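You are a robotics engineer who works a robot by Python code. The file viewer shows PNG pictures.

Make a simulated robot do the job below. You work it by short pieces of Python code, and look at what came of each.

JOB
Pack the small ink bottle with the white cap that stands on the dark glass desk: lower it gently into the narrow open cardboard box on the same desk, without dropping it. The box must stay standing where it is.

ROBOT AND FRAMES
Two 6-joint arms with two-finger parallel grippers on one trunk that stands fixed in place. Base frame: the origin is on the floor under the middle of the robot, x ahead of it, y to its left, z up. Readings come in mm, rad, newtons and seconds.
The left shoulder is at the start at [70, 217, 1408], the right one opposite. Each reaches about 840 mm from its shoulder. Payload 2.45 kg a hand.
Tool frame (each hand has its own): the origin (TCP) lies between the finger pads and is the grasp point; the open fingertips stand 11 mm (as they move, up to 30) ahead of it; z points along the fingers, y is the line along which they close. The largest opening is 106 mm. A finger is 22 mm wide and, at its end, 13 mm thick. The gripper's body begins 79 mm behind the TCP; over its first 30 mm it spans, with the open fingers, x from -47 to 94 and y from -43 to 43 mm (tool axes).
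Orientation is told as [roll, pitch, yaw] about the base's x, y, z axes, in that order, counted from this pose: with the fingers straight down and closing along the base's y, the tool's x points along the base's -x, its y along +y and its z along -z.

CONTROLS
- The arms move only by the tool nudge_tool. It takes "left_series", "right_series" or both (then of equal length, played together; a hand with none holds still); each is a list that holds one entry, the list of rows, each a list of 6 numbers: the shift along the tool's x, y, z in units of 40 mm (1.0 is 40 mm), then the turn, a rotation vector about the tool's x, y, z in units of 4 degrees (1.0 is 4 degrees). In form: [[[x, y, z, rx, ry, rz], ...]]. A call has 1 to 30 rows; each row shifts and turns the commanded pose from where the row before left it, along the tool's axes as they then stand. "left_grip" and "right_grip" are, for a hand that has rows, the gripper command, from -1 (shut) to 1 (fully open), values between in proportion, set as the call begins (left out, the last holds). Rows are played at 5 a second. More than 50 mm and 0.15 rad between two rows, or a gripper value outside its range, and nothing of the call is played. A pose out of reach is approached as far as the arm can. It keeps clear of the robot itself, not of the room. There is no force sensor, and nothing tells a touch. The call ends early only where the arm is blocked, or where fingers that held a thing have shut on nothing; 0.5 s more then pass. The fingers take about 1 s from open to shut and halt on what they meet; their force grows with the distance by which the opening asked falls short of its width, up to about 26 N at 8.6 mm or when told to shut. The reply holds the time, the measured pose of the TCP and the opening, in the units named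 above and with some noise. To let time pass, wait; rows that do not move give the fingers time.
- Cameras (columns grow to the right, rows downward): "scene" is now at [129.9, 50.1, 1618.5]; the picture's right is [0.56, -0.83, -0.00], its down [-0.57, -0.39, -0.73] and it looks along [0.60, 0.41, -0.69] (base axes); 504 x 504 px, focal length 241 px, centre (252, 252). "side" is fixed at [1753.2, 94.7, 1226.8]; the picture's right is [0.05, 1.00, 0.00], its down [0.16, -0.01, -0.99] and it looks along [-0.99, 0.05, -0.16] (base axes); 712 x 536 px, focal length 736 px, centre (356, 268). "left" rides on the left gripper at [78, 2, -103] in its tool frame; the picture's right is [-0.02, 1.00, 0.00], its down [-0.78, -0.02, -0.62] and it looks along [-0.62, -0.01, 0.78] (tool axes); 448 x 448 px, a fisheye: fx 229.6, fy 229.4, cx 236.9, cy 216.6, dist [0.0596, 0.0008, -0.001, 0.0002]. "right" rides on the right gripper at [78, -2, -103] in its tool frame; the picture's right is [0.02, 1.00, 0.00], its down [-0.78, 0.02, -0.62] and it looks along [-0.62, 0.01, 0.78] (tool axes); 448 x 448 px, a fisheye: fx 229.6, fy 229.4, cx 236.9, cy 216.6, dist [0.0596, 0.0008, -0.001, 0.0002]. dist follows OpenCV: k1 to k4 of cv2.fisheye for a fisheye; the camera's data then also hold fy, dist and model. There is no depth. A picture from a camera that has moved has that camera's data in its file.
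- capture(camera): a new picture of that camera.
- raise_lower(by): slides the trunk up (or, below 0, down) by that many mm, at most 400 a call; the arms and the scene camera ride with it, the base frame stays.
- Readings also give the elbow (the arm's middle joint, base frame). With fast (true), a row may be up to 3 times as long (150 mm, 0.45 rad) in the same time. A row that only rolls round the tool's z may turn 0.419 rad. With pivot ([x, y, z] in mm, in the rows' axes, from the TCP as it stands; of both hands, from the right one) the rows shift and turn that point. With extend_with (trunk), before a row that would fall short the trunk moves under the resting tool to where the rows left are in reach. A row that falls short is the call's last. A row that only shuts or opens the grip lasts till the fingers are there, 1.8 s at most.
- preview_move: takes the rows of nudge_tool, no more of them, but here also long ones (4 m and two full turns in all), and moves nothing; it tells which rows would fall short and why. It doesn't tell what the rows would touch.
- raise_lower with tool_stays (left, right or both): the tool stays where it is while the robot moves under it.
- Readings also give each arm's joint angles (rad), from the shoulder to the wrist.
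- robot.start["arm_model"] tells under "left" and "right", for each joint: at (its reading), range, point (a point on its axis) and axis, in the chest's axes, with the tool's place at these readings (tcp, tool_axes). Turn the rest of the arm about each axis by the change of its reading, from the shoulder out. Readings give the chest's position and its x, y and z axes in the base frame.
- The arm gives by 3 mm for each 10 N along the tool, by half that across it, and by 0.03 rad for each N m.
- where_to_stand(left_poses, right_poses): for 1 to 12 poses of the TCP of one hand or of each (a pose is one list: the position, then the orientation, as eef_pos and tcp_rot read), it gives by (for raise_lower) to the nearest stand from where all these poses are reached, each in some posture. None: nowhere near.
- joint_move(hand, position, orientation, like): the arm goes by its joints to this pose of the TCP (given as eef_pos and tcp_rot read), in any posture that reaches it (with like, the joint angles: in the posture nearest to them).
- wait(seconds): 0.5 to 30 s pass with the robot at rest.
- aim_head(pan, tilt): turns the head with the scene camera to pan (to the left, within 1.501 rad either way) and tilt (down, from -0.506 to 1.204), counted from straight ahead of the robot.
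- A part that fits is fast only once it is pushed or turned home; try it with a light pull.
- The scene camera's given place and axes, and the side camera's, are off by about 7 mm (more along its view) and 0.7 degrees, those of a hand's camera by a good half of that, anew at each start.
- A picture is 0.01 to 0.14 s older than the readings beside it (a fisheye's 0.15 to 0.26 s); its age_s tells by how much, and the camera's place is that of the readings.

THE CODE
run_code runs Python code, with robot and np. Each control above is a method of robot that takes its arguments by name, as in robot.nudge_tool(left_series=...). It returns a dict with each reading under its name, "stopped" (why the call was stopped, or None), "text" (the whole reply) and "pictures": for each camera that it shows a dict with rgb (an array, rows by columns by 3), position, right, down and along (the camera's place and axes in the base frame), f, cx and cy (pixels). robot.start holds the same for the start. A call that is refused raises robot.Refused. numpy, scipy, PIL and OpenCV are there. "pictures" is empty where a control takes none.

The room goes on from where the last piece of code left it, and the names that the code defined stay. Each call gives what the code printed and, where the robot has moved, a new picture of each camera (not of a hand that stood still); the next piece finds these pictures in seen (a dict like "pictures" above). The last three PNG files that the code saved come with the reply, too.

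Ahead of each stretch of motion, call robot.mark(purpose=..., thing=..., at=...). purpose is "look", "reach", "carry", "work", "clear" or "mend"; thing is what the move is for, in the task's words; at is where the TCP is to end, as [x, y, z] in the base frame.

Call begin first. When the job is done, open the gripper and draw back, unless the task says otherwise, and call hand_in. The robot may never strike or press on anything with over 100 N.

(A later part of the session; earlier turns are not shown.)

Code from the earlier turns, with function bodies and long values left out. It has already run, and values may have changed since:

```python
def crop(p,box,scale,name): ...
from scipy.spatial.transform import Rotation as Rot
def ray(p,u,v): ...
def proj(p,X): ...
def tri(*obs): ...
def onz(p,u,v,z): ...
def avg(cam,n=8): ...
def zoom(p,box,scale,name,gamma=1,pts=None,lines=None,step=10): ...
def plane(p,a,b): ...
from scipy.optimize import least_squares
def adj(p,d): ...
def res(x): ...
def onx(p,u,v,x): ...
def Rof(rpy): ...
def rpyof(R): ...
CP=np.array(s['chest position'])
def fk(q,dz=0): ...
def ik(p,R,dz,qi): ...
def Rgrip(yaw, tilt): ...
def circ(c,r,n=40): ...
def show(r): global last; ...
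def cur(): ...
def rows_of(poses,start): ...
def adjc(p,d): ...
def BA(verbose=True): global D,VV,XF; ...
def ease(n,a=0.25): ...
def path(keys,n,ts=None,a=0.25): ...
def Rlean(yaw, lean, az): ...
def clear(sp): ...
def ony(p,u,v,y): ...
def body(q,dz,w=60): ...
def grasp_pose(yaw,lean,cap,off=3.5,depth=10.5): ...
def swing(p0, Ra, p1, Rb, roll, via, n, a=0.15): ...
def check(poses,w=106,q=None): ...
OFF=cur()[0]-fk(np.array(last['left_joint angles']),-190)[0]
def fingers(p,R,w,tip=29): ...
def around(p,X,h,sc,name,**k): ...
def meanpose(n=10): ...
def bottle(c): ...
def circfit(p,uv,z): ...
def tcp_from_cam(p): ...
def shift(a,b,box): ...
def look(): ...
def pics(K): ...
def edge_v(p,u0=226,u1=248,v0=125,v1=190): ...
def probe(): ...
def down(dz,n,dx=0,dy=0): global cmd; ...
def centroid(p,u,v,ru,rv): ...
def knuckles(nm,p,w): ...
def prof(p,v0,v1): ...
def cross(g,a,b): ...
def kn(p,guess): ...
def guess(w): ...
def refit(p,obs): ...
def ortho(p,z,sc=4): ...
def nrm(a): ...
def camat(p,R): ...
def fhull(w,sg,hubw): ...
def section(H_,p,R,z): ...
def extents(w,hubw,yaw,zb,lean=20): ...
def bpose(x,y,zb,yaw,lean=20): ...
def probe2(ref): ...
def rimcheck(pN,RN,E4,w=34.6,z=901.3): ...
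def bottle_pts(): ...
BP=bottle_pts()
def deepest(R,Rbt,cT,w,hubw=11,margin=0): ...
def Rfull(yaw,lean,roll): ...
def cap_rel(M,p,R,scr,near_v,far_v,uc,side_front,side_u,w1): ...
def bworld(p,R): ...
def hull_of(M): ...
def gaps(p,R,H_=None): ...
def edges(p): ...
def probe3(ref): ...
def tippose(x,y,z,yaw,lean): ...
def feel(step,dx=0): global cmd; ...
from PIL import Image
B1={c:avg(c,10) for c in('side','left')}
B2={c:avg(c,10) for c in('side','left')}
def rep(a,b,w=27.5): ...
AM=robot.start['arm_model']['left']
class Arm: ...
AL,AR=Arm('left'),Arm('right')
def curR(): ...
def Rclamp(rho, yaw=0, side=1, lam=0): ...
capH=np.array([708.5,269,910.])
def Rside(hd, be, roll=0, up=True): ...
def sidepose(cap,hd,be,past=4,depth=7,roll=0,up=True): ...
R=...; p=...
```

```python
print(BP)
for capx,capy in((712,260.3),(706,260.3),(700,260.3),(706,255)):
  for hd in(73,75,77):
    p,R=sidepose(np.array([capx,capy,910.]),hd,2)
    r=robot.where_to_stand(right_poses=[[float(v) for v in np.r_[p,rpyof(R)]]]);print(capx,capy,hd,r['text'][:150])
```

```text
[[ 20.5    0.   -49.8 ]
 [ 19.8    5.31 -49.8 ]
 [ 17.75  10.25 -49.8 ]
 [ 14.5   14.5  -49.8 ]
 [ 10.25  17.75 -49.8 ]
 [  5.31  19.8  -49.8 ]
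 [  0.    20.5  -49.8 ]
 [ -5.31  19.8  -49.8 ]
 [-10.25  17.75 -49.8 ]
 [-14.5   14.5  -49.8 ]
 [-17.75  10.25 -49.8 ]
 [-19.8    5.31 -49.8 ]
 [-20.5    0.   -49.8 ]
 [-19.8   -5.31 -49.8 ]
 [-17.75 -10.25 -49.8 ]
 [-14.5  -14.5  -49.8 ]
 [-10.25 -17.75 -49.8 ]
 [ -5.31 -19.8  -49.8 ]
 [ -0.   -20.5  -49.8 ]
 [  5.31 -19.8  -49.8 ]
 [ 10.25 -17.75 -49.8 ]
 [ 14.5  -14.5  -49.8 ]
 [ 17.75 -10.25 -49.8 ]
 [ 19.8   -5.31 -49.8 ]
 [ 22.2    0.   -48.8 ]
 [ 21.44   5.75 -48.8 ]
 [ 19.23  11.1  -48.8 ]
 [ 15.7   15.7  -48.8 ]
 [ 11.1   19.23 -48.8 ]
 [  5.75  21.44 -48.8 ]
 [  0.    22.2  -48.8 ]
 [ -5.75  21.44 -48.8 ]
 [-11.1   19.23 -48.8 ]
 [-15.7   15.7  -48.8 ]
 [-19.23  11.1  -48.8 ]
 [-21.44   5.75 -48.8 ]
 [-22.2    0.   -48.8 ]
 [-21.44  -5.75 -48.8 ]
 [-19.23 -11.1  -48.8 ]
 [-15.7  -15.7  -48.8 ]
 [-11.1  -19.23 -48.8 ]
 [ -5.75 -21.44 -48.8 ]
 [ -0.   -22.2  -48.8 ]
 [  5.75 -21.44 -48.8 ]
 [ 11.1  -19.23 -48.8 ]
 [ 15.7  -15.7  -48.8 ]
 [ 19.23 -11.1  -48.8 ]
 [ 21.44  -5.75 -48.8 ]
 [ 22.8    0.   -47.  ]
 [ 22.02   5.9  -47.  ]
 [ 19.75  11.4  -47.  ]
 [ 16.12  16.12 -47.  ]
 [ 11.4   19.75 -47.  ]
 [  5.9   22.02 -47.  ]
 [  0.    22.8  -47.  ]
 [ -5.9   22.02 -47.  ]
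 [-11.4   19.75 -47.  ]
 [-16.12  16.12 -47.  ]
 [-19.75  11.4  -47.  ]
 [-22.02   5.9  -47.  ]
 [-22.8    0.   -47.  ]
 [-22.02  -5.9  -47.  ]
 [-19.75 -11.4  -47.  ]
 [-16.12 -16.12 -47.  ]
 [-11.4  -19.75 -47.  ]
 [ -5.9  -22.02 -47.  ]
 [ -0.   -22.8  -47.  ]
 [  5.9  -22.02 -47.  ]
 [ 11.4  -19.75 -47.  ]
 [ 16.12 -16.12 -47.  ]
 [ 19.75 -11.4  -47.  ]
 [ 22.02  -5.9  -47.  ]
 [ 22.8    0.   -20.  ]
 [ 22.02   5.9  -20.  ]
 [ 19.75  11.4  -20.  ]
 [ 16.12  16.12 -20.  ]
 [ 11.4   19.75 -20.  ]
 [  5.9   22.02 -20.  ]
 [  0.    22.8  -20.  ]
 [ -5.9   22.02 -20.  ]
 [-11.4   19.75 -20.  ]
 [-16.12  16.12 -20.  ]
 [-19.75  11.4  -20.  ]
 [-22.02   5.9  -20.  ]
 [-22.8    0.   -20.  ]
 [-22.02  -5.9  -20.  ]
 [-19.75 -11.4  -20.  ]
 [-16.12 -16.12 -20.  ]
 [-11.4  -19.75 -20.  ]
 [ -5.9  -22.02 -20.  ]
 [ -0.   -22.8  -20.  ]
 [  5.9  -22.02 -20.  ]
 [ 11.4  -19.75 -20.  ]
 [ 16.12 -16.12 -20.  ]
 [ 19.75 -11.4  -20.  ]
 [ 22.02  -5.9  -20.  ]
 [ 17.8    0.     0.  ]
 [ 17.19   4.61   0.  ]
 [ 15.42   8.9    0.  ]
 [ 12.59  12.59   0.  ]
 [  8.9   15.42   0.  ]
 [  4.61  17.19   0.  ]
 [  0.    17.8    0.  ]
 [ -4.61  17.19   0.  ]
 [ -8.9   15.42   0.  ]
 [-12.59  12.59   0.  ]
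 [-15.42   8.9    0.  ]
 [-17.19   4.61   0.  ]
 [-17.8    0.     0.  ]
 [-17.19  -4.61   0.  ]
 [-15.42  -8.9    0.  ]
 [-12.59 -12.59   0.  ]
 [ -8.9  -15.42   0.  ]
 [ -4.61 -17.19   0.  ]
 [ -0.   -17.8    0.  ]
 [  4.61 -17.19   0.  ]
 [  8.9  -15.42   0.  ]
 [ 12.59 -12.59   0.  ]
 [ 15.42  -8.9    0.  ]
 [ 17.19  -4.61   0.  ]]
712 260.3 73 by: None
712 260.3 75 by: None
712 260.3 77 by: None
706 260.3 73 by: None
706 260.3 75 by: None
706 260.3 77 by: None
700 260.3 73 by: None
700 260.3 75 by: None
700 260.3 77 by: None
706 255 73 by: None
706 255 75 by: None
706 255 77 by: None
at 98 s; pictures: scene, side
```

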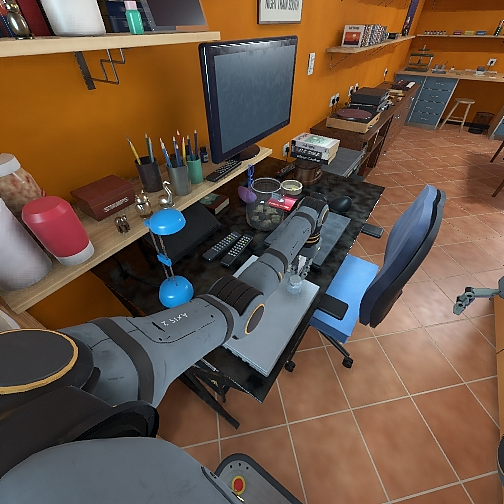

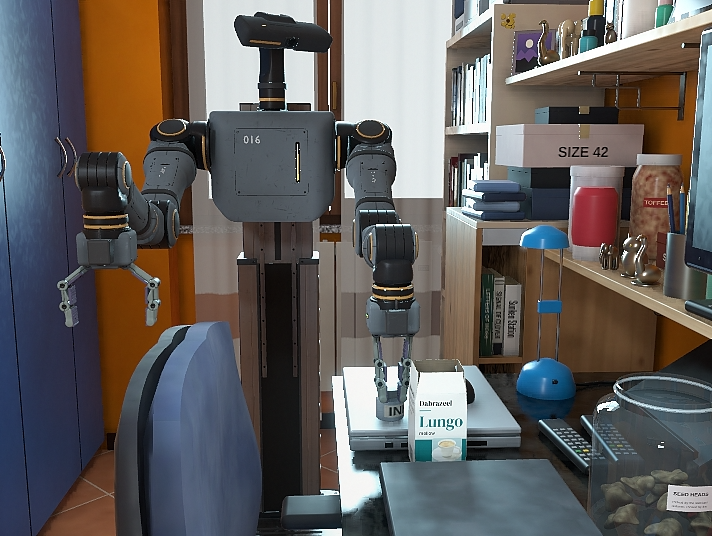

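```python
SIM=r'''
import numpy as np
from scipy.spatial.transform import Rotation as Rot
RC=0.6
def skew(v): return np.array([[0,-v[2],v[1]],[v[2],0,-v[0]],[-v[1],v[0],0]])
class Box:
    def __init__(s,c,R,h,edges):
        s.c=np.array(c,float);s.R=R;s.h=np.maximum(np.array(h,float)-RC,.02)
        s.curves=[('l',s.c+R@(np.array(a)*s.h),s.c+R@(np.array(b)*s.h)) for a,b in edges]
    def near(s,P): return np.clip((P-s.c)@s.R,-s.h,s.h)@s.R.T+s.c
class Rev:
    def __init__(s,prof):
        s.p=np.array(prof,float);s.curves=[('c',r,z) for r,z in s.p[1:-1]]
    def near(s,P):
        r=np.hypot(P[:,0],P[:,1])+1e-9;Q=np.c_[r,P[:,2]];a=s.p[:-1];d=s.p[1:]-a
        t=np.clip(((Q[:,None]-a)*d).sum(2)/(d*d).sum(1),0,1);C=a+t[...,None]*d
        k=((C-Q[:,None])**2).sum(2).argmin(1);C=C[np.arange(len(P)),k]
        return np.c_[P[:,0]*C[:,0]/r,P[:,1]*C[:,0]/r,C[:,1]]
def cpts(c,t):
    if c[0]=='l': return c[1]+t[:,None]*(c[2]-c[1])
    return np.c_[c[1]*np.cos(2*np.pi*t),c[1]*np.sin(2*np.pi*t),np.full(len(t),c[2])]
TT=np.linspace(0,1,49);UU=np.linspace(-1,1,41)
def curve_vs(c,Rr,tr,S,marg):
    f=lambda t:cpts(c,t)@Rr.T+tr
    P=f(TT);d=np.linalg.norm(P-S.near(P),axis=1);i=d.argmin()
    if d[i]>2*RC+marg+1.6: return []
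    t=TT[i]
    for h in(1/48,1/960):
        u=t+UU*h
        if c[0]=='l': u=np.clip(u,0,1)
        P=f(u);t=u[np.linalg.norm(P-S.near(P),axis=1).argmin()]
    P=f(np.array([t]));N=S.near(P);v=(P-N)[0];L=np.linalg.norm(v)
    if L<1e-3 or L>2*RC+marg: return []
    return [((P+N)[0]/2,v/L,L-2*RC)]
class World:
    def __init__(s,t=1.5,zS=16,mu_p=.65,mu_pw=.8,mu_w=.6,mu_d=.4,mb=.1,mx=.03,cone=False,yin=238.,kc=30):
        s.mu=dict(fb=mu_p,fx=mu_pw,bx=mu_w,xd=mu_d);s.mb=mb;s.mx=mx;s.kc=kc
        s.fing={}
        for sg in(-1,1):
            E=[((-1,-sg,1),(1,-sg,1)),((1,-sg,1),(1,-sg,-1)),((-1,-sg,1),(-1,-sg,-1)),((1,-1,1),(1,1,1)),((-1,-1,1),(-1,1,1)),((-1,sg,1),(1,sg,1))]
            s.fing[sg]=Box((0,sg*6.5,-10),np.eye(3),(11,6.5,40),E)
        r=18.15-RC;R=22.8-RC
        s.bot={'cap':Rev([(0,-RC),(r,-RC),(r,-12+RC),(0,-12+RC)]),
               'body':Rev([(0,-zS+2.5),(16,-zS+2.5),(R,-zS-RC),(R,-49.8+RC),(0,-49.8+RC)] if cone else [(0,-zS-RC),(R,-zS-RC),(R,-49.8+RC),(0,-49.8+RC)])}
        s.cx=np.array([717,272,820.]);W={}
        def wall(nm,a,b,nrm,along):
            a=np.array(a,float);b=np.array(b,float);z=(b-a)/np.linalg.norm(b-a);x=np.array(along,float);y=np.cross(z,x);sg=np.sign(y@nrm)
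            E=[((-1,k,1),(1,k,1)) for k in(-1,1)]
            W[nm]=Box((a+b)/2+sg*y*t/2-s.cx,np.c_[x,y,z],(36,t/2,np.linalg.norm(b-a)/2+(RC if nm[0]=='w' else 0)),E)
        wall('f-y',(717,236,870.5),(717,yin,901.7),[0,-1,0],[1,0,0]);wall('w-y',(717,236,751),(717,236,872),[0,-1,0],[1,0,0])
        wall('fn',(680.7,272,871),(687.2,272,901.7),[-1,0,0],[0,1,0]);wall('wn',(680.7,272,751),(680.7,272,872),[-1,0,0],[0,1,0])
        wall('ff',(753.3,272,871),(749.8,272,901.7),[1,0,0],[0,1,0]);wall('wf',(753.3,272,751),(753.3,272,872),[1,0,0],[0,1,0])
        W['floor']=Box(np.array([717,272,749.])-s.cx,np.eye(3),(37,37,3),[])
        s.walls=W;s.feet=np.array([(x,y,750) for x in(680.7-t,753.3+t) for y in(236-t,308.5+t)])-s.cx
        s.X=[s.cx.copy(),np.eye(3)];s.v=np.zeros(19);s.st={};s.con=[]
    def start(s,p,R,cap,Rb,w,asked):
        s.H=[p.copy(),R.copy()];s.B=[cap.copy(),Rb.copy()];s.w=w;s.asked=asked
    def jac(s,b,P):
        J=np.zeros((3,19))
        if b in(-1,1): J[:,0:3]=np.eye(3);J[:,3:6]=-skew(P-s.H[0]);J[:,6]=b*.5*s.H[1][:,1]
        elif b=='b': J[:,7:10]=np.eye(3);J[:,10:13]=-skew(P-s.com())
        elif b=='x': J[:,13:16]=np.eye(3);J[:,16:19]=-skew(P-s.X[0])
        return J
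    def com(s): return s.B[0]+s.B[1]@[0,0,-29]
    def contacts(s,marg=.7):
        out=[];fr={'b':s.B,'x':s.X}
        for sg in(-1,1): fr[sg]=[s.H[0]+sg*s.w/2*s.H[1][:,1],s.H[1]]
        def pair(a,na,Sa,b,nb,Sb,mu):
            for (a_,Sa_,b_,Sb_,tag) in((a,Sa,b,Sb,0),(b,Sb,a,Sa,1)):
                pa,Ra=fr[a_];pb,Rb=fr[b_];Rr=Rb.T@Ra;tr=Rb.T@(pa-pb)
                for i,c in enumerate(Sa_.curves):
                    for P,n,d in curve_vs(c,Rr,tr,Sb_,marg):
                        P=pb+Rb@P;n=Rb@n*(1-2*tag)
                        if any(o[0][:2]==(na,nb) and np.linalg.norm(o[1]-P)<.8 for o in out): continue
                        out.append(((na,nb,tag,i),P,n,d,s.jac(a,P)-s.jac(b,P),mu))
        cb=s.X[1].T@(s.com()-s.X[0])
        for sg,nf in((-1,'out'),(1,'in')):
            for k,S in s.bot.items(): pair(sg,nf,s.fing[sg],'b',k,S,s.mu['fb'])
            for k in(('f-y','w-y') if sg<0 else ('fn',)): pair(sg,nf,s.fing[sg],'x',k,s.walls[k],s.mu['fx'])
        for kw,Sw in s.walls.items():
            if np.linalg.norm(cb-Sw.near(cb[None])[0])<36:
                for k,S in s.bot.items(): pair('b',k,S,'x',kw,Sw,s.mu['bx'])
        for i,f in enumerate(s.feet):
            P=s.X[0]+s.X[1]@f
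            if P[2]<751: out.append((('box','desk',0,i),P,np.array([0,0,1.]),P[2]-750,s.jac('x',P),s.mu['xd']))
        return out
    def step(s,pc,Rc,dt=.01):
        C=s.contacts();n=np.array([c[2] for c in C]);d0=np.array([c[3] for c in C]);J=np.array([c[4] for c in C]);mu=np.array([c[5] for c in C])
        Jn=np.einsum('ci,cij->cj',n,J);Jt=J-n[:,:,None]*Jn[:,None,:]
        M=np.r_[[1e-3]*3,[5]*3,1e-4,[s.mb*1e-3]*3,[s.mb*.28]*3,[s.mx*1e-3]*3,[s.mx*2.4]*3]/dt**2
        K=np.diag(M);R=s.H[1];Kt=R@np.diag([6.67,6.67,3.33])@R.T;K[:3,:3]+=Kt+np.eye(3)*.1/dt;K[3:6,3:6]+=np.eye(3)*(33333+500/dt);K[6,6]+=.15/dt
        f=M*s.v;f[:3]+=Kt@(pc-s.H[0]);f[3:6]+=33333*Rot.from_matrix(Rc@R.T).as_rotvec();F=np.clip(3.02*(s.w-s.asked),-26,26);f[6]-=F
        f[9]-=s.mb*9.81;f[15]-=s.mx*9.81;s.Fh=Kt@(pc-s.H[0])
        x=s.v.copy();k=s.kc;eps=2e-3
        N=np.array([s.st.get(c[0],k*max(0,-c[3])) for c in C])
        for outer in range(6):
            def E(x):
                u=Jt@x;return .5*x@K@x-f@x+.5*k*(np.minimum(0,d0+Jn@x)**2).sum()+(mu*N*np.sqrt((u*u).sum(1)+eps**2)).sum()
            for it in range(25):
                d=d0+Jn@x;u=Jt@x;L=np.sqrt((u*u).sum(1)+eps**2);a=mu*N/L;Ju=np.einsum('ci,cij->cj',u/L[:,None],Jt)
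                g=K@x-f+k*np.minimum(0,d)@Jn+(mu*N)@Ju
                if np.abs(g/np.r_[1,1,1,20,20,20,1,1,1,1,20,20,20,1,1,1,20,20,20]).max()<5e-3: break
                Jw=(Jt*np.sqrt(a)[:,None,None]).reshape(-1,19)
                Hs=K+k*(Jn.T*(d<0))@Jn+Jw.T@Jw-.98*(Ju.T*a)@Ju
                dx=-np.linalg.solve(Hs,g);al=1;e0=E(x)
                while E(x+al*dx)>e0 and al>1e-4: al*=.4
                x=x+al*dx
            N2=k*np.maximum(0,-(d0+Jn@x));er=np.abs(N2-N).max();N=.3*N+.7*N2
            if er<.05: break
        big=max(np.abs(x[7:10]).max(),np.abs(x[13:16]).max(),np.abs(x[10:13]).max()*25)
        if big>.8: x*=.8/big
        s.st={c[0]:Nn for c,Nn in zip(C,N2)};s.con=[(c[0],c[1],Nn) for c,Nn in zip(C,N2) if Nn>.3 and c[0][0]!='box']
        s.v=x;rv=lambda v:Rot.from_rotvec(v).as_matrix()
        s.H=[s.H[0]+x[:3],rv(x[3:6])@s.H[1]];s.w+=x[6]
        c=s.com()+x[7:10];Rb=rv(x[10:13])@s.B[1];s.B=[c+Rb@[0,0,29],Rb];s.X=[s.X[0]+x[13:16],rv(x[16:19])@s.X[1]]
    def info(s,tag=''):
        ct=s.H[1].T@(s.B[0]-s.H[0]);ax=s.B[1][:,2];D={}
        for k,P,N in s.con: D[k[0]+'/'+k[1]]=round(D.get(k[0]+'/'+k[1],0)+float(N),1)
        r=lambda v:np.round(v,1).tolist()
        return f"{tag} w{s.w:.1f} capT{r(ct)} cap{r(s.B[0])} tilt{r(np.degrees(-ax[:2]))} box{r(s.X[0]-s.cx)}{r(np.degrees(Rot.from_matrix(s.X[1]).as_rotvec()))} F{r(s.Fh)} {D}"
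'''
import types,time,os
SM=types.ModuleType('SM');exec(SIM,SM.__dict__)
print(os.cpu_count())
def rx(a): return Rot.from_euler('x',a,degrees=True).as_matrix()
def rz(a): return Rot.from_euler('z',a,degrees=True).as_matrix()
def design(gam=15,ov=4.5,edge=3,rho=18,psi=35,x0=712.5,t=1.5,zS=16,yin=238.):
    # cap top centre in the tool frame: the generator crosses the end edge `edge` mm from the far corner, ov below the top
    g=np.radians(gam);Rg=Rgrip(0,-gam)
    capT_=np.array([-11+edge,0,30])+Rg.T@[0,0,ov]
    Rb=rx(rho);Rh=Rb@Rgrip(psi,-gam)
    # find the cap's place where the body touches the flap and the end edge touches the rim's outer edge
    nw=np.array([0,1,-(yin-236)/31.2]);nw/=np.linalg.norm(nw);rim=np.array([0,yin,901.7])
    def f(v):
        cap=np.array([x0,v[0],v[1]]);S=cap+Rb@[0,-22.8,-zS];P=cap+Rh@(np.array([v[2],-18,30])-capT_)
        q=Rb.T@(rim-cap);gapc=-q[1]-18.15
        return [min((S-rim)@nw,gapc),P[1]-(yin-t),P[2]-901.7]
    o=least_squares(f,[258,915,4]);cap=np.array([x0,*o.x[:2]]);PT_=np.array([o.x[2],-18,30])
    return dict(capT=capT_,Rb=Rb,Rh=Rh,cap=cap,p=cap-Rh@capT_,PT=PT_,P=cap+Rh@(PT_-capT_),corner=cap+Rh@(np.array([11,-18,30])-capT_),gam=gam,rho=rho,psi=psi)
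for kw in(dict(),dict(rho=10),dict(rho=25),dict(psi=28),dict(psi=42),dict(gam=22),dict(zS=13),dict(t=3)):
    d=design(**kw);print(kw,d['capT'],d['cap'],d['PT'],d['P'],d['corner'])
```

```text
2
{} [-9.16  0.   25.65] [712.5  254.18 915.25] [  3.3 -18.   30. ] [713.89 236.5  901.7 ] [707.79 233.06 898.48]
{'rho': 10} [-9.16  0.   25.65] [712.5  257.17 913.55] [  5.85 -18.    30.  ] [711.87 236.5  901.7 ] [707.79 233.92 899.89]
{'rho': 25} [-9.16  0.   25.65] [712.5  251.34 916.04] [  0.6 -18.   30. ] [716.02 236.5  901.7 ] [707.79 232.42 896.83]
{'psi': 28} [-9.16  0.   25.65] [712.5  254.18 915.24] [  3.26 -18.    30.  ] [711.35 236.5  901.7 ] [704.75 233.78 898.71]
{'psi': 42} [-9.16  0.   25.65] [712.5  254.19 915.42] [  3.9 -18.   30. ] [716.01 236.5  901.7 ] [710.91 232.7  898.53]
{'gam': 22} [-9.69  0.   25.83] [712.5  254.32 917.46] [  5.31 -18.    30.  ] [712.72 236.5  901.7 ] [708.39 234.28 898.74]
{'zS': 13} [-9.16  0.   25.65] [712.5  255.36 916.35] [  5.94 -18.    30.  ] [711.8 236.5 901.7] [707.79 234.24 899.59]
{'t': 3} [-9.16  0.   25.65] [712.5  254.28 916.74] [  6.87 -18.    30.  ] [711.06 235.   901.7 ] [707.79 233.15 899.97]
at 98 s; pictures: none, as the robot has not moved
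```

```python
def play(Wd,poses,n=12,tag=None,every=1):
    for j,(p2,R2) in enumerate(poses):
        p1,R1=Wd.cmd;rv=Rot.from_matrix(R2@R1.T).as_rotvec()
        for i in range(n):
            t=(i+1)/n;Wd.step(p1+(p2-p1)*t,Rot.from_rotvec(rv*t).as_matrix()@R1,.02)
        Wd.cmd=(p2,R2)
        lost=(Wd.H[1].T@(Wd.B[0]-Wd.H[0]))[2]>42
        if tag and (j%every==every-1 or lost): print(Wd.info(tag+str(j)))
        if lost: return False
    return True
def turn(pose,P,axis,ang):
    Q=Rot.from_rotvec(np.array(axis)*np.radians(ang)).as_matrix();return P+Q@(pose[0]-P),Q@pose[1]
def entry(d,wk={},pre=5,asked=33.5,err=(0,0,0),vb=True,end=0):
    Wd=SM.World(**wk);e=np.array(err,float);up=np.array([0,.3,6.])
    Wd.start(d['p']+up+e*[1,0,0],d['Rh'],d['cap']+up+e*[1,0,0],d['Rb'],35.9,asked);Wd.cmd=(Wd.H[0].copy(),d['Rh'])
    ok=play(Wd,[(d['p']+e+[0,0,z],d['Rh']) for z in(5,2,0,-pre/2,-pre)],8,'dn' if vb else None)
    tw=[]
    for t in np.linspace(0,1,8)[1:]:
        p,R=turn((d['p'],d['Rh']),d['P'],d['Rb'][:,2],-(d['psi']-end)*t);tw.append((p+e+[0,0,-pre-3*t],R))
    ok=ok and play(Wd,tw,10,'tw' if vb else None)
    return Wd,ok
t0=time.time()
d=design();Wd,ok=entry(d);print(time.time()-t0)
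p,R=Wd.cmd
play(Wd,[(p+np.array([.4*i,-min(.2*i,1.5),-3.*i]),R) for i in range(1,13)],10,'sl');print(time.time()-t0)
```

```text
dn0 w36.1 capT[-9.2, -0.0, 25.7] cap[712.5, 254.2, 920.1] tilt[-0.1, 17.6] box[-0.0, -0.1, 0.0][0.0, -0.0, 0.0] F[-0.1, -0.6, -0.2] {'out/cap': 7.9, 'in/cap': 7.7}
dn1 w36.1 capT[-9.2, -0.0, 25.7] cap[712.5, 254.1, 917.5] tilt[-0.2, 17.5] box[-0.0, -0.0, 0.0][0.0, -0.0, 0.0] F[-0.2, -0.6, -2.5] {'out/cap': 7.9, 'in/cap': 7.7}
dn2 w36.1 capT[-9.2, -0.0, 25.7] cap[712.5, 254.2, 915.3] tilt[-0.3, 17.5] box[-0.0, -0.0, -0.0][0.0, 0.0, 0.0] F[-0.2, -0.3, -1.3] {'out/cap': 7.9, 'in/cap': 7.7}
dn3 w36.1 capT[-9.2, 0.0, 25.7] cap[712.4, 253.9, 914.3] tilt[-0.2, 17.4] box[-0.0, -0.1, -0.1][0.1, -0.0, 0.0] F[-0.4, -0.5, -6.1] {'out/cap': 8.2, 'out/f-y': 4.9, 'in/cap': 8.4, 'body/f-y': 0.4}
dn4 w36.1 capT[-9.2, 0.0, 25.7] cap[712.3, 253.5, 913.8] tilt[-0.0, 17.4] box[-0.0, -0.3, -0.1][0.2, -0.0, 0.0] F[-0.5, -0.9, -13.9] {'out/cap': 8.3, 'out/f-y': 10.6, 'in/cap': 9.4, 'body/f-y': 1.3}
tw0 w36.1 capT[-9.2, 0.0, 25.7] cap[714.0, 253.4, 913.6] tilt[0.4, 17.6] box[-0.0, -0.2, -0.1][0.2, -0.0, 0.0] F[0.9, 1.1, -13.3] {'out/cap': 8.2, 'out/f-y': 10.8, 'in/cap': 9.4, 'body/f-y': 1.7}
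tw1 w36.1 capT[-9.2, 0.0, 25.7] cap[715.7, 253.3, 913.3] tilt[0.9, 17.9] box[-0.0, -0.2, -0.1][0.2, -0.0, 0.0] F[1.1, 1.2, -13.9] {'out/cap': 7.4, 'out/f-y': 11.0, 'in/cap': 9.5, 'body/f-y': 2.5}
tw2 w36.1 capT[-9.1, 0.0, 25.7] cap[717.5, 253.1, 912.9] tilt[1.9, 18.2] box[-0.0, -0.2, -0.1][0.2, 0.0, 0.0] F[1.4, 1.0, -14.5] {'out/cap': 5.9, 'out/f-y': 11.1, 'in/cap': 9.7, 'body/f-y': 4.0}
tw3 w36.1 capT[-9.1, 0.0, 25.7] cap[719.1, 252.8, 912.6] tilt[3.1, 18.5] box[0.0, -0.3, -0.1][0.2, 0.0, 0.0] F[1.7, 0.4, -15.3] {'out/cap': 3.5, 'out/f-y': 11.3, 'in/cap': 10.4, 'body/f-y': 6.3}
tw4 w36.1 capT[-9.1, 0.0, 25.9] cap[720.9, 252.4, 911.7] tilt[4.4, 19.1] box[0.1, -0.3, -0.1][0.2, 0.1, 0.0] F[1.9, 0.1, -14.9] {'out/cap': 1.3, 'out/f-y': 10.5, 'in/cap': 10.8, 'cap/f-y': 2.1, 'body/f-y': 6.5}
tw5 w36.6 capT[-9.2, 0.3, 25.9] cap[722.6, 252.0, 911.3] tilt[4.8, 18.8] box[0.1, -0.5, -0.0][0.4, 0.1, -0.0] F[2.1, -0.1, -15.8] {'out/f-y': 10.9, 'in/cap': 12.8, 'cap/f-y': 4.4, 'body/f-y': 7.4}
tw6 w37.7 capT[-9.1, 0.9, 26.0] cap[724.1, 251.8, 911.1] tilt[5.6, 18.5] box[0.1, -0.7, 0.0][0.5, 0.0, -0.2] F[2.0, -0.2, -16.8] {'out/f-y': 13.9, 'in/cap': 16.2, 'cap/f-y': 5.6, 'body/f-y': 9.5}
0.7446286678314209
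sl0 w38.1 capT[-9.2, 1.1, 25.7] cap[724.3, 251.4, 910.3] tilt[5.6, 17.8] box[0.2, -1.0, 0.1][0.7, 0.0, -0.2] F[0.7, -1.3, -25.2] {'out/f-y': 15.8, 'in/cap': 18.1, 'cap/f-y': 5.3, 'body/f-y': 11.4}
sl1 w38.7 capT[-9.4, 1.5, 25.3] cap[724.5, 251.2, 908.8] tilt[5.4, 16.2] box[0.3, -1.4, 0.2][1.0, 0.1, -0.3] F[1.4, -1.1, -28.1] {'out/f-y': 18.1, 'in/cap': 20.3, 'cap/f-y': 5.2, 'body/f-y': 13.4}
sl2 w39.3 capT[-9.5, 1.8, 24.8] cap[724.7, 251.1, 907.0] tilt[5.2, 14.7] box[0.4, -1.7, 0.3][1.3, 0.1, -0.3] F[1.9, -0.8, -30.6] {'out/f-y': 20.1, 'in/cap': 22.2, 'cap/f-y': 4.8, 'body/f-y': 15.4}
sl3 w39.8 capT[-9.6, 2.2, 24.1] cap[724.9, 250.9, 905.5] tilt[4.9, 12.6] box[1.2, -1.7, 0.7][1.9, 0.2, -1.6] F[2.3, -0.9, -33.9] {'out/f-y': 20.8, 'in/cap': 23.2, 'cap/f-y': 2.7, 'body/f-y': 18.6}
sl4 w39.1 capT[-9.6, 1.8, 24.5] cap[725.5, 250.4, 900.6] tilt[4.8, 13.7] box[2.5, -1.0, 1.0][2.4, 0.2, -3.6] F[2.7, -0.2, -28.2] {'out/f-y': 19.5, 'in/cap': 20.7, 'cap/f-y': 5.7, 'body/f-y': 12.7}
sl5 w39.1 capT[-9.5, 1.8, 24.5] cap[725.8, 250.2, 897.6] tilt[4.8, 13.7] box[2.7, -1.0, 1.1][2.4, 0.2, -3.7] F[2.9, -0.1, -28.1] {'out/f-y': 19.4, 'in/cap': 20.6, 'cap/f-y': 5.6, 'body/f-y': 12.7}
sl6 w39.1 capT[-9.5, 1.8, 24.5] cap[726.2, 250.0, 894.5] tilt[4.7, 13.8] box[2.7, -1.0, 1.1][2.5, 0.2, -3.8] F[3.0, -0.1, -28.0] {'out/f-y': 19.4, 'in/cap': 20.5, 'cap/f-y': 5.6, 'body/f-y': 12.6}
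sl7 w39.6 capT[-9.5, 2.1, 24.0] cap[726.4, 250.1, 893.2] tilt[4.6, 12.5] box[2.8, -1.2, 1.1][2.6, 0.2, -3.9] F[3.1, -0.6, -31.3] {'out/f-y': 20.6, 'in/cap': 23.2, 'body/f-y': 16.7, 'body/w-y': 5.6}
sl8 w40.5 capT[-9.7, 2.8, 23.3] cap[726.6, 250.2, 892.2] tilt[4.2, 10.0] box[2.9, -1.6, 1.3][3.0, 0.3, -3.9] F[3.3, -0.1, -35.3] {'out/f-y': 24.2, 'in/cap': 26.6, 'body/f-y': 17.0, 'body/w-y': 8.6}
sl9 w41.5 capT[-9.9, 3.5, 22.5] cap[726.8, 250.3, 891.1] tilt[3.7, 7.4] box[2.9, -2.1, 1.4][3.4, 0.3, -3.9] F[3.5, 0.5, -38.6] {'out/f-y': 27.9, 'out/w-y': 0.5, 'in/cap': 29.5, 'body/f-y': 17.3, 'body/w-y': 11.1}
sl10 w41.5 capT[-10.0, 3.5, 22.5] cap[726.9, 249.8, 890.7] tilt[3.2, 6.9] box[2.9, -2.5, 1.5][3.7, 0.3, -3.9] F[3.9, 1.2, -47.1] {'out/f-y': 29.9, 'out/w-y': 6.7, 'in/cap': 30.3, 'body/f-y': 18.7, 'body/w-y': 10.1}
sl11 w41.7 capT[-10.0, 3.7, 22.3] cap[726.9, 249.4, 890.2] tilt[2.8, 6.2] box[2.9, -2.8, 1.5][4.0, 0.3, -3.9] F[4.4, 2.0, -55.7] {'out/f-y': 27.5, 'out/w-y': 14.4, 'in/cap': 31.8, 'body/f-y': 19.4, 'body/w-y': 11.2}
1.6898744106292725
at 98 s; pictures: none, as the robot has not moved
```

```python
exec(SIM.replace("wall('w-y',(717,236,751),(717,236,872)","wall('w-y',(717,236,751),(717,236.15,871.2)").replace("wall('f-y',(717,236,870.5)","wall('f-y',(717,235.85,868.5)"),SM.__dict__)
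def clamp_pose(Ox,Oy,Oz,rho,gam,w,psi=0):
    # O: middle of the outer fingertip's inner end edge
    R=rx(rho)@Rgrip(psi,-gam);return np.array([Ox,Oy,Oz])-R@[0,-w/2,30],R
def full(dk={},wk={},vb=False,pre=5,err=(0,0,0),rho2=8,end=0):
    t=wk.get('t',1.5)
    d=design(**dk);Wd,ok=entry(d,wk,pre=pre,vb=vb,err=err,end=end)
    log=[Wd.info('twist')]
    if not ok or Wd.w<36.5: return log
    O=Wd.cmd[0]+Wd.cmd[1]@[0,-Wd.w/2,30]
    yo=lambda z:236-t+2*np.clip((z-871)/31,0,1)+.4
    for i in range(1,40):
        z=O[2]-3*i;rho=np.interp(i,[2,7],[d['rho'],rho2]);gam=np.interp(i,[7,20],[d['gam'],11]);x=np.interp(i,[2,30],[O[0],723])
        if Wd.asked<34 and Wd.w>37.3+t: Wd.asked=35+t
        if 34<Wd.asked<36+t and Wd.w>39.8+t: Wd.asked=38+t
        ok=play(Wd,[clamp_pose(x,yo(z+4),z,rho,gam,Wd.w)],8,f'sl{i}_' if vb and (i<9 or i%4==0) else None)
        if i==10: log.append(Wd.info('mid'))
        if not ok or (Wd.H[0]+Wd.H[1]@[0,0,30])[2]<800 or Wd.Fh[2]<-50: break
    log.append(Wd.info('end'));return log
full(vb=True)
for wk in(dict(t=1.2),dict(t=3),dict(t=4),dict(zS=13),dict(zS=19,cone=True),dict(mu_w=.3),dict(mu_w=1.,mu_pw=1.),dict(mu_d=.2),dict(mu_d=.9),dict(mu_p=.45,mu_pw=.5),dict(mb=.16),dict(kc=60)):
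    print(wk)
    for l in full(wk=wk): print('   ',l)
```

```text
, -0.1][0.1, 0.0, -0.7] F[1.0, -0.2, -15.9] {'out/w-y': 9.8, 'in/cap': 10.5, 'body/w-y': 9.9}
sl20_0 w42.6 capT[-9.4, 3.6, 23.2] cap[728.2, 258.1, 850.4] tilt[1.7, 0.4] box[0.6, -0.2, -0.1][0.1, 0.0, -0.8] F[1.0, -0.3, -15.8] {'out/w-y': 9.7, 'in/cap': 10.4, 'body/w-y': 9.8}
sl24_0 w42.6 capT[-9.1, 3.6, 23.1] cap[728.8, 258.1, 838.4] tilt[1.5, 0.4] box[0.6, -0.2, -0.1][0.1, 0.0, -0.8] F[0.7, -0.3, -15.8] {'out/w-y': 9.7, 'in/cap': 10.4, 'body/w-y': 9.8}
sl28_0 w42.6 capT[-8.8, 3.6, 23.0] cap[729.4, 258.1, 826.4] tilt[1.3, 0.4] box[0.6, -0.2, -0.1][0.1, 0.0, -0.9] F[0.6, -0.3, -15.8] {'out/w-y': 9.6, 'in/cap': 10.4, 'body/w-y': 9.8}
sl32_0 w42.6 capT[-8.6, 3.6, 23.0] cap[729.7, 258.1, 814.4] tilt[1.2, 0.4] box[0.7, -0.2, -0.1][0.1, 0.0, -0.9] F[-0.2, -0.3, -15.8] {'out/w-y': 9.7, 'in/cap': 10.4, 'body/w-y': 9.8}
{'t': 1.2}
    twist w37.7 capT[-9.2, 0.9, 25.8] cap[724.1, 251.7, 911.2] tilt[5.2, 18.1] box[0.1, -0.8, 0.1][0.6, 0.0, -0.1] F[2.1, -0.1, -16.9] {'out/f-y': 14.2, 'in/cap': 16.2, 'cap/f-y': 6.0, 'body/f-y': 9.3}
    mid w42.7 capT[-9.8, 3.6, 23.4] cap[726.0, 258.2, 880.8] tilt[3.3, 0.4] box[0.4, -0.2, -0.1][0.1, 0.0, -0.5] F[1.4, 0.9, -16.5] {'out/f-y': 7.2, 'out/w-y': 3.3, 'in/cap': 11.2, 'body/w-y': 10.5}
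    end w42.3 capT[-8.4, 3.5, 22.9] cap[729.5, 258.2, 808.4] tilt[1.0, 0.4] box[0.6, -0.2, -0.1][0.1, 0.0, -0.9] F[-0.2, -0.6, -15.8] {'out/w-y': 9.6, 'in/cap': 10.6, 'body/w-y': 10.0}
{'t': 3}
    twist w38.6 capT[-9.1, 1.3, 26.2] cap[724.2, 252.1, 912.4] tilt[6.3, 19.2] box[-0.0, -0.4, -0.2][0.3, -0.1, -0.1] F[0.6, 0.1, -21.9] {'out/f-y': 17.4, 'in/cap': 19.8, 'cap/f-y': 7.4, 'body/f-y': 11.0}
    mid w44.2 capT[-10.3, 4.5, 23.4] cap[726.5, 257.8, 880.8] tilt[4.3, 0.2] box[0.8, -0.6, -0.1][0.1, 0.0, -1.1] F[1.4, 2.4, -15.6] {'out/f-y': 7.4, 'out/w-y': 3.4, 'in/cap': 9.5, 'body/w-y': 9.0}
    end w44.1 capT[-9.6, 4.3, 23.1] cap[730.7, 257.8, 808.6] tilt[0.4, 0.4] box[0.9, -0.5, -0.1][0.1, 0.0, -1.3] F[-0.2, 1.2, -16.1] {'out/w-y': 10.5, 'in/cap': 9.7, 'body/w-y': 9.1}
{'t': 4}
    twist w39.1 capT[-8.9, 1.6, 26.5] cap[724.2, 252.0, 913.0] tilt[7.2, 20.0] box[-0.2, -0.3, -0.2][0.2, -0.1, -0.0] F[-0.7, 1.9, -24.8] {'out/f-y': 19.8, 'in/cap': 20.9, 'cap/f-y': 8.0, 'body/f-y': 11.5}
    mid w45.2 capT[-11.0, 5.0, 23.5] cap[726.9, 257.4, 881.5] tilt[4.9, 0.2] box[1.0, -0.9, -0.1][0.1, 0.1, -1.4] F[2.4, 3.0, -18.5] {'out/f-y': 9.3, 'out/w-y': 1.7, 'in/cap': 9.5, 'body/w-y': 9.0}
    end w45.1 capT[-10.1, 4.8, 23.2] cap[731.3, 257.5, 808.8] tilt[-0.0, 0.3] box[1.1, -0.7, -0.1][0.1, 0.0, -1.6] F[-0.1, 2.3, -16.3] {'out/w-y': 11.1, 'in/cap': 9.1, 'body/w-y': 8.6}
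{'zS': 13}
    twist w37.2 capT[-9.1, 0.5, 26.7] cap[724.3, 251.4, 910.3] tilt[4.9, 20.4] box[1.2, -1.5, -0.2][0.2, -0.0, -2.0] F[1.3, 1.2, -16.7] {'out/f-y': 13.8, 'in/cap': 14.2, 'cap/f-y': 3.9, 'body/f-y': 9.2}
    mid w42.5 capT[-10.2, 3.7, 23.5] cap[726.5, 257.5, 881.0] tilt[2.1, 0.2] box[1.7, -0.6, -0.1][0.2, 0.1, -2.9] F[1.2, 0.3, -16.6] {'out/f-y': 7.0, 'out/w-y': 3.3, 'in/cap': 10.1, 'body/w-y': 9.5}
    end w42.6 capT[-9.2, 3.6, 23.1] cap[730.4, 257.6, 808.6] tilt[0.3, 0.2] box[1.7, -0.4, -0.1][0.1, 0.1, -2.8] F[-0.1, 1.7, -15.9] {'out/w-y': 10.6, 'in/cap': 9.3, 'body/w-y': 8.7}
{'zS': 19, 'cone': True}
    twist w37.8 capT[-9.0, 1.0, 25.3] cap[723.8, 251.6, 911.7] tilt[2.1, 16.6] box[0.1, -0.7, 0.1][0.6, 0.1, -0.0] F[2.4, -0.1, -16.9] {'out/f-y': 14.2, 'in/cap': 16.5, 'cap/f-y': 7.7, 'body/f-y': 7.9}
    mid w42.9 capT[-8.9, 3.8, 23.2] cap[725.1, 258.2, 880.6] tilt[0.8, 0.5] box[0.3, -0.1, -0.1][0.1, 0.0, -0.3] F[1.0, 0.6, -16.2] {'out/f-y': 6.4, 'out/w-y': 3.8, 'in/cap': 10.7, 'body/w-y': 10.1}
    end w42.5 capT[-6.7, 3.7, 22.5] cap[727.8, 258.1, 808.3] tilt[-0.7, 0.6] box[0.5, -0.2, -0.1][0.1, 0.0, -0.7] F[-0.2, -0.6, -15.3] {'out/w-y': 9.2, 'in/cap': 10.2, 'body/w-y': 9.6}
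{'mu_w': 0.3}
    twist w37.5 capT[-9.1, 0.7, 26.1] cap[724.1, 251.6, 910.5] tilt[6.4, 18.8] box[0.5, -0.4, 0.2][0.7, 0.0, -0.8] F[2.2, 0.3, -15.5] {'out/f-y': 13.8, 'in/cap': 14.8, 'cap/f-y': 10.3, 'body/f-y': 4.7}
    mid w36.6 capT[-5.5, 1.1, 42.9] cap[726.6, 255.7, 861.7] tilt[0.5, 14.3] box[2.5, 2.2, 0.0][0.0, -0.0, -3.7] F[1.4, -2.6, -20.8] {}
    end w36.6 capT[-5.5, 1.1, 42.9] cap[726.6, 255.7, 861.7] tilt[0.5, 14.3] box[2.5, 2.2, 0.0][0.0, -0.0, -3.7] F[1.4, -2.6, -20.8] {}
{'mu_w': 1.0, 'mu_pw': 1.0}
    twist w38.1 capT[-9.6, 1.1, 25.6] cap[724.4, 251.7, 913.0] tilt[1.3, 17.2] box[0.3, -1.1, -0.0][0.5, -0.1, -0.7] F[1.1, -0.5, -22.0] {'out/f-y': 14.8, 'in/cap': 17.8, 'body/f-y': 14.5}
    mid w43.1 capT[-10.6, 4.0, 20.4] cap[725.5, 257.6, 888.0] tilt[0.5, 0.1] box[0.6, -0.8, -0.2][0.2, 0.0, -0.9] F[1.1, 1.5, -30.2] {'out/f-y': 8.9, 'out/w-y': 6.6, 'in/cap': 12.2, 'body/f-y': 3.1, 'body/w-y': 8.4}
    end w44.0 capT[-11.8, 4.5, 13.3] cap[730.5, 257.9, 816.7] tilt[0.2, -0.3] box[0.8, -0.8, -0.2][0.2, 0.1, -1.1] F[0.6, 0.3, -29.6] {'out/w-y': 13.9, 'in/cap': 13.0, 'in/body': 5.2, 'body/w-y': 13.5}
{'mu_d': 0.2}
    twist w36.9 capT[-9.2, 0.4, 25.8] cap[724.2, 251.2, 910.9] tilt[5.3, 17.9] box[2.9, -1.5, -0.1][0.2, -0.0, -4.5] F[1.8, 0.4, -16.1] {'out/f-y': 11.7, 'in/cap': 12.9, 'cap/f-y': 4.7, 'body/f-y': 7.4}
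    mid w42.5 capT[-10.8, 3.6, 23.5] cap[726.8, 256.9, 881.8] tilt[3.1, 0.0] box[3.4, -1.1, -0.1][0.0, 0.1, -4.8] F[2.2, 2.7, -19.4] {'out/f-y': 10.5, 'out/w-y': 1.4, 'in/cap': 8.8, 'body/w-y': 8.3}
    end w42.3 capT[-12.1, 3.5, 23.7] cap[733.3, 257.6, 808.3] tilt[-2.2, 0.5] box[3.8, -0.0, -0.1][0.1, 0.1, -4.3] F[0.2, 1.5, -14.9] {'out/w-y': 9.8, 'in/cap': 8.5, 'body/w-y': 8.1}
{'mu_d': 0.9}
    twist w37.7 capT[-9.1, 0.9, 26.0] cap[724.1, 251.8, 911.1] tilt[5.6, 18.6] box[0.0, -0.6, 0.0][0.5, 0.0, -0.0] F[2.0, -0.2, -16.8] {'out/f-y': 14.1, 'in/cap': 16.5, 'cap/f-y': 5.6, 'body/f-y': 9.6}
    mid w43.1 capT[-9.9, 3.8, 23.4] cap[726.0, 258.3, 880.9] tilt[3.6, 0.4] box[0.1, -0.1, -0.1][0.1, 0.0, -0.1] F[1.4, 0.9, -16.6] {'out/f-y': 6.8, 'out/w-y': 3.8, 'in/cap': 11.3, 'body/w-y': 10.6}
    end w42.7 capT[-8.4, 3.7, 22.9] cap[729.5, 258.3, 808.4] tilt[1.3, 0.4] box[0.2, -0.2, -0.1][0.1, 0.0, -0.3] F[-0.2, -0.8, -15.9] {'out/w-y': 9.5, 'in/cap': 10.8, 'body/w-y': 10.2}
{'mu_p': 0.45, 'mu_pw': 0.5}
    twist w37.2 capT[-9.4, 0.6, 25.8] cap[724.3, 251.5, 910.3] tilt[7.2, 17.8] box[2.7, 0.6, 0.8][1.6, 0.1, -4.0] F[2.8, -0.0, -13.3] {'out/f-y': 11.9, 'in/cap': 13.6, 'cap/f-y': 4.1, 'body/f-y': 8.5}
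    mid w43.1 capT[-12.6, 4.1, 16.1] cap[726.9, 257.5, 888.6] tilt[4.7, 1.2] box[3.1, 1.0, 0.6][1.3, 0.2, -4.3] F[1.6, -0.2, -15.5] {'out/f-y': 8.6, 'out/w-y': 2.5, 'in/cap': 12.2, 'body/f-y': 5.0, 'body/w-y': 7.6}
    end w42.5 capT[-15.5, 4.2, 14.1] cap[734.3, 257.8, 818.1] tilt[0.9, 2.3] box[6.2, 0.7, 1.2][2.3, 0.0, -7.4] F[3.2, -3.5, -14.4] {'out/w-y': 7.1, 'in/cap': 10.4, 'in/body': 7.7, 'body/w-y': 10.4, 'body/wf': 3.6}
{'mb': 0.16}
    twist w37.7 capT[-9.1, 0.9, 26.0] cap[724.1, 251.8, 911.0] tilt[5.0, 18.5] box[0.1, -0.7, 0.0][0.5, 0.0, -0.1] F[1.9, -0.1, -16.6] {'out/f-y': 14.2, 'in/cap': 16.2, 'cap/f-y': 5.9, 'body/f-y': 9.5}
    mid w42.9 capT[-9.9, 3.7, 23.4] cap[726.0, 258.2, 880.6] tilt[2.5, 0.4] box[0.4, -0.2, -0.1][0.1, 0.0, -0.4] F[1.3, 1.0, -15.6] {'out/f-y': 6.7, 'out/w-y': 3.8, 'in/cap': 10.8, 'body/w-y': 10.2}
    end w42.6 capT[-8.0, 3.6, 22.9] cap[729.1, 258.1, 808.1] tilt[0.2, 0.5] box[0.6, -0.2, -0.1][0.1, 0.0, -0.9] F[-0.2, -0.4, -15.0] {'out/w-y': 9.4, 'in/cap': 10.2, 'body/w-y': 9.7}
{'kc': 60}
    twist w38.0 capT[-9.1, 0.9, 26.0] cap[724.1, 251.8, 911.4] tilt[6.2, 18.8] box[0.2, -0.7, 0.1][0.5, 0.0, -0.2] F[2.1, -0.2, -17.9] {'out/f-y': 14.8, 'in/cap': 17.2, 'cap/f-y': 5.8, 'body/f-y': 10.2}
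    mid w43.2 capT[-10.2, 3.8, 23.3] cap[726.2, 258.2, 881.4] tilt[2.0, 0.1] box[0.6, -0.4, -0.1][0.1, 0.0, -0.9] F[1.3, 1.4, -17.9] {'out/f-y': 10.2, 'out/w-y': 1.1, 'in/cap': 11.6, 'body/w-y': 10.9}
    end w42.9 capT[-8.7, 3.7, 22.8] cap[729.7, 258.1, 809.0] tilt[0.3, 0.2] box[0.8, -0.3, -0.1][0.1, 0.0, -1.2] F[-0.1, 0.5, -17.3] {'out/w-y': 11.0, 'in/cap': 11.0, 'body/w-y': 10.4}
at 98 s; pictures: none, as the robot has not moved
```

```python
Kr=avg('right',4)
Image.fromarray(Kr['rgb'].astype(np.uint8)).resize((896,896),Image.LANCZOS).save('a.png')
zoom(B1['left'],(175,100,300,215),9,'b.png',0.8)
zoom(B2['left'],(245,165,390,345),6,'c.png',0.8)
_=full(wk=dict(mu_w=.3),vb=True)
```

```text
dn0 w36.1 capT[-9.2, -0.0, 25.7] cap[712.5, 254.2, 920.1] tilt[-0.1, 17.6] box[-0.0, -0.1, 0.0][0.0, -0.0, 0.0] F[-0.1, -0.6, -0.2] {'out/cap': 7.9, 'in/cap': 7.7}
dn1 w36.1 capT[-9.2, -0.0, 25.7] cap[712.5, 254.1, 917.5] tilt[-0.2, 17.6] box[-0.0, -0.0, 0.0][0.0, -0.0, 0.0] F[-0.2, -0.6, -2.5] {'out/cap': 7.9, 'in/cap': 7.7}
dn2 w36.1 capT[-9.2, -0.0, 25.7] cap[712.5, 254.2, 915.3] tilt[-0.3, 17.5] box[-0.0, -0.0, -0.0][0.0, 0.0, 0.0] F[-0.2, -0.3, -1.3] {'out/cap': 7.9, 'in/cap': 7.7}
dn3 w36.1 capT[-9.2, 0.0, 25.7] cap[712.4, 253.9, 914.3] tilt[-0.2, 17.4] box[-0.0, -0.1, -0.1][0.1, -0.0, 0.0] F[-0.4, -0.5, -6.1] {'out/cap': 8.3, 'out/f-y': 5.0, 'in/cap': 8.4, 'body/f-y': 0.4}
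dn4 w36.1 capT[-9.2, 0.0, 25.7] cap[712.3, 253.5, 913.8] tilt[0.1, 17.5] box[-0.0, -0.2, -0.1][0.2, -0.0, 0.0] F[-0.6, -0.8, -13.7] {'out/cap': 8.5, 'out/f-y': 10.8, 'in/cap': 9.4, 'body/f-y': 1.3}
tw0 w36.1 capT[-9.2, 0.0, 25.7] cap[714.0, 253.4, 913.5] tilt[0.5, 17.7] box[-0.0, -0.2, -0.1][0.2, -0.0, 0.0] F[0.9, 1.3, -13.1] {'out/cap': 8.2, 'out/f-y': 11.0, 'in/cap': 9.4, 'body/f-y': 1.6}
tw1 w36.1 capT[-9.1, 0.0, 25.7] cap[715.7, 253.3, 913.2] tilt[1.3, 18.0] box[-0.0, -0.2, -0.1][0.1, -0.0, 0.0] F[1.2, 1.5, -13.5] {'out/cap': 7.5, 'out/f-y': 11.2, 'in/cap': 9.4, 'body/f-y': 2.4}
tw2 w36.1 capT[-9.1, 0.0, 25.7] cap[717.4, 253.0, 912.7] tilt[2.8, 18.5] box[0.0, -0.2, -0.1][0.1, 0.0, 0.0] F[1.6, 1.5, -13.6] {'out/cap': 6.3, 'out/f-y': 11.3, 'in/cap': 9.5, 'body/f-y': 3.6}
tw3 w36.1 capT[-9.0, 0.0, 25.7] cap[719.1, 252.7, 912.0] tilt[5.4, 19.1] box[0.0, -0.2, -0.1][0.1, 0.0, 0.0] F[2.0, 1.4, -13.2] {'out/cap': 4.6, 'out/f-y': 11.1, 'in/cap': 9.8, 'cap/f-y': 0.4, 'body/f-y': 4.9}
tw4 w36.1 capT[-9.0, 0.0, 25.9] cap[720.9, 252.4, 911.5] tilt[6.4, 19.3] box[0.1, -0.3, -0.1][0.2, 0.1, 0.0] F[2.1, 0.4, -14.2] {'out/cap': 1.4, 'out/f-y': 10.7, 'in/cap': 10.5, 'cap/f-y': 5.2, 'body/f-y': 3.8}
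tw5 w36.6 capT[-9.1, 0.2, 26.0] cap[722.5, 251.9, 910.9] tilt[6.3, 19.1] box[0.1, -0.5, 0.0][0.4, 0.1, -0.0] F[2.3, 0.2, -14.6] {'out/f-y': 11.3, 'in/cap': 12.1, 'cap/f-y': 8.7, 'body/f-y': 3.6}
tw6 w37.5 capT[-9.1, 0.7, 26.1] cap[724.1, 251.6, 910.5] tilt[6.4, 18.8] box[0.5, -0.4, 0.2][0.7, 0.0, -0.8] F[2.2, 0.3, -15.5] {'out/f-y': 13.8, 'in/cap': 14.8, 'cap/f-y': 10.3, 'body/f-y': 4.7}
sl1_0 w37.9 capT[-9.3, 1.0, 25.9] cap[724.1, 252.3, 909.6] tilt[6.3, 17.9] box[0.5, -0.3, 0.0][0.6, -0.0, -0.8] F[-0.2, 0.7, -23.1] {'out/f-y': 16.0, 'in/cap': 16.9, 'cap/f-y': 11.3, 'body/f-y': 5.7}
sl2_0 w38.5 capT[-9.4, 1.3, 25.4] cap[724.1, 252.4, 908.0] tilt[6.1, 16.4] box[0.5, -0.5, 0.1][0.7, -0.1, -0.9] F[-0.2, -0.4, -26.0] {'out/f-y': 18.4, 'in/cap': 19.1, 'cap/f-y': 12.3, 'body/f-y': 6.8}
sl3_0 w39.1 capT[-9.7, 1.7, 25.0] cap[724.2, 253.2, 906.1] tilt[5.6, 13.3] box[0.6, -0.6, 0.1][0.8, -0.0, -0.9] F[0.2, 1.2, -29.4] {'out/f-y': 19.5, 'in/cap': 21.1, 'cap/f-y': 9.0, 'body/f-y': 14.0}
sl4_0 w38.9 capT[-9.7, 1.4, 25.6] cap[724.7, 253.5, 899.7] tilt[5.1, 13.8] box[2.2, 0.5, 0.6][1.1, -0.0, -3.3] F[0.8, 4.4, -22.1] {'out/f-y': 5.8, 'in/cap': 4.9, 'cap/f-y': 5.1}
sl5_0 w38.2 capT[-9.6, 1.0, 26.2] cap[725.4, 253.8, 893.4] tilt[4.9, 13.6] box[2.5, 1.0, 0.5][1.0, 0.0, -3.7] F[0.8, 2.8, -15.2] {'out/f-y': 5.8, 'in/cap': 5.3, 'cap/f-y': 5.0, 'body/f-y': 0.3}
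sl6_0 w37.7 capT[-9.6, 0.5, 27.4] cap[726.1, 253.8, 887.2] tilt[2.3, 15.3] box[2.5, 1.2, 0.5][0.8, 0.0, -3.7] F[0.5, 1.2, -10.8] {'out/f-y': 3.5, 'in/cap': 3.2, 'cap/f-y': 3.3}
sl7_0 w37.1 capT[-8.8, 0.4, 31.4] cap[726.5, 254.3, 880.6] tilt[0.6, 16.3] box[2.5, 1.6, 0.3][0.4, -0.0, -3.7] F[-0.2, 2.3, -13.5] {}
sl8_0 w36.8 capT[-7.7, 1.4, 35.5] cap[726.6, 255.6, 874.5] tilt[0.5, 14.4] box[2.5, 2.0, 0.1][0.1, -0.0, -3.7] F[0.5, -1.9, -17.2] {}
at 98 s; pictures: a.png, b.png, c.png
```

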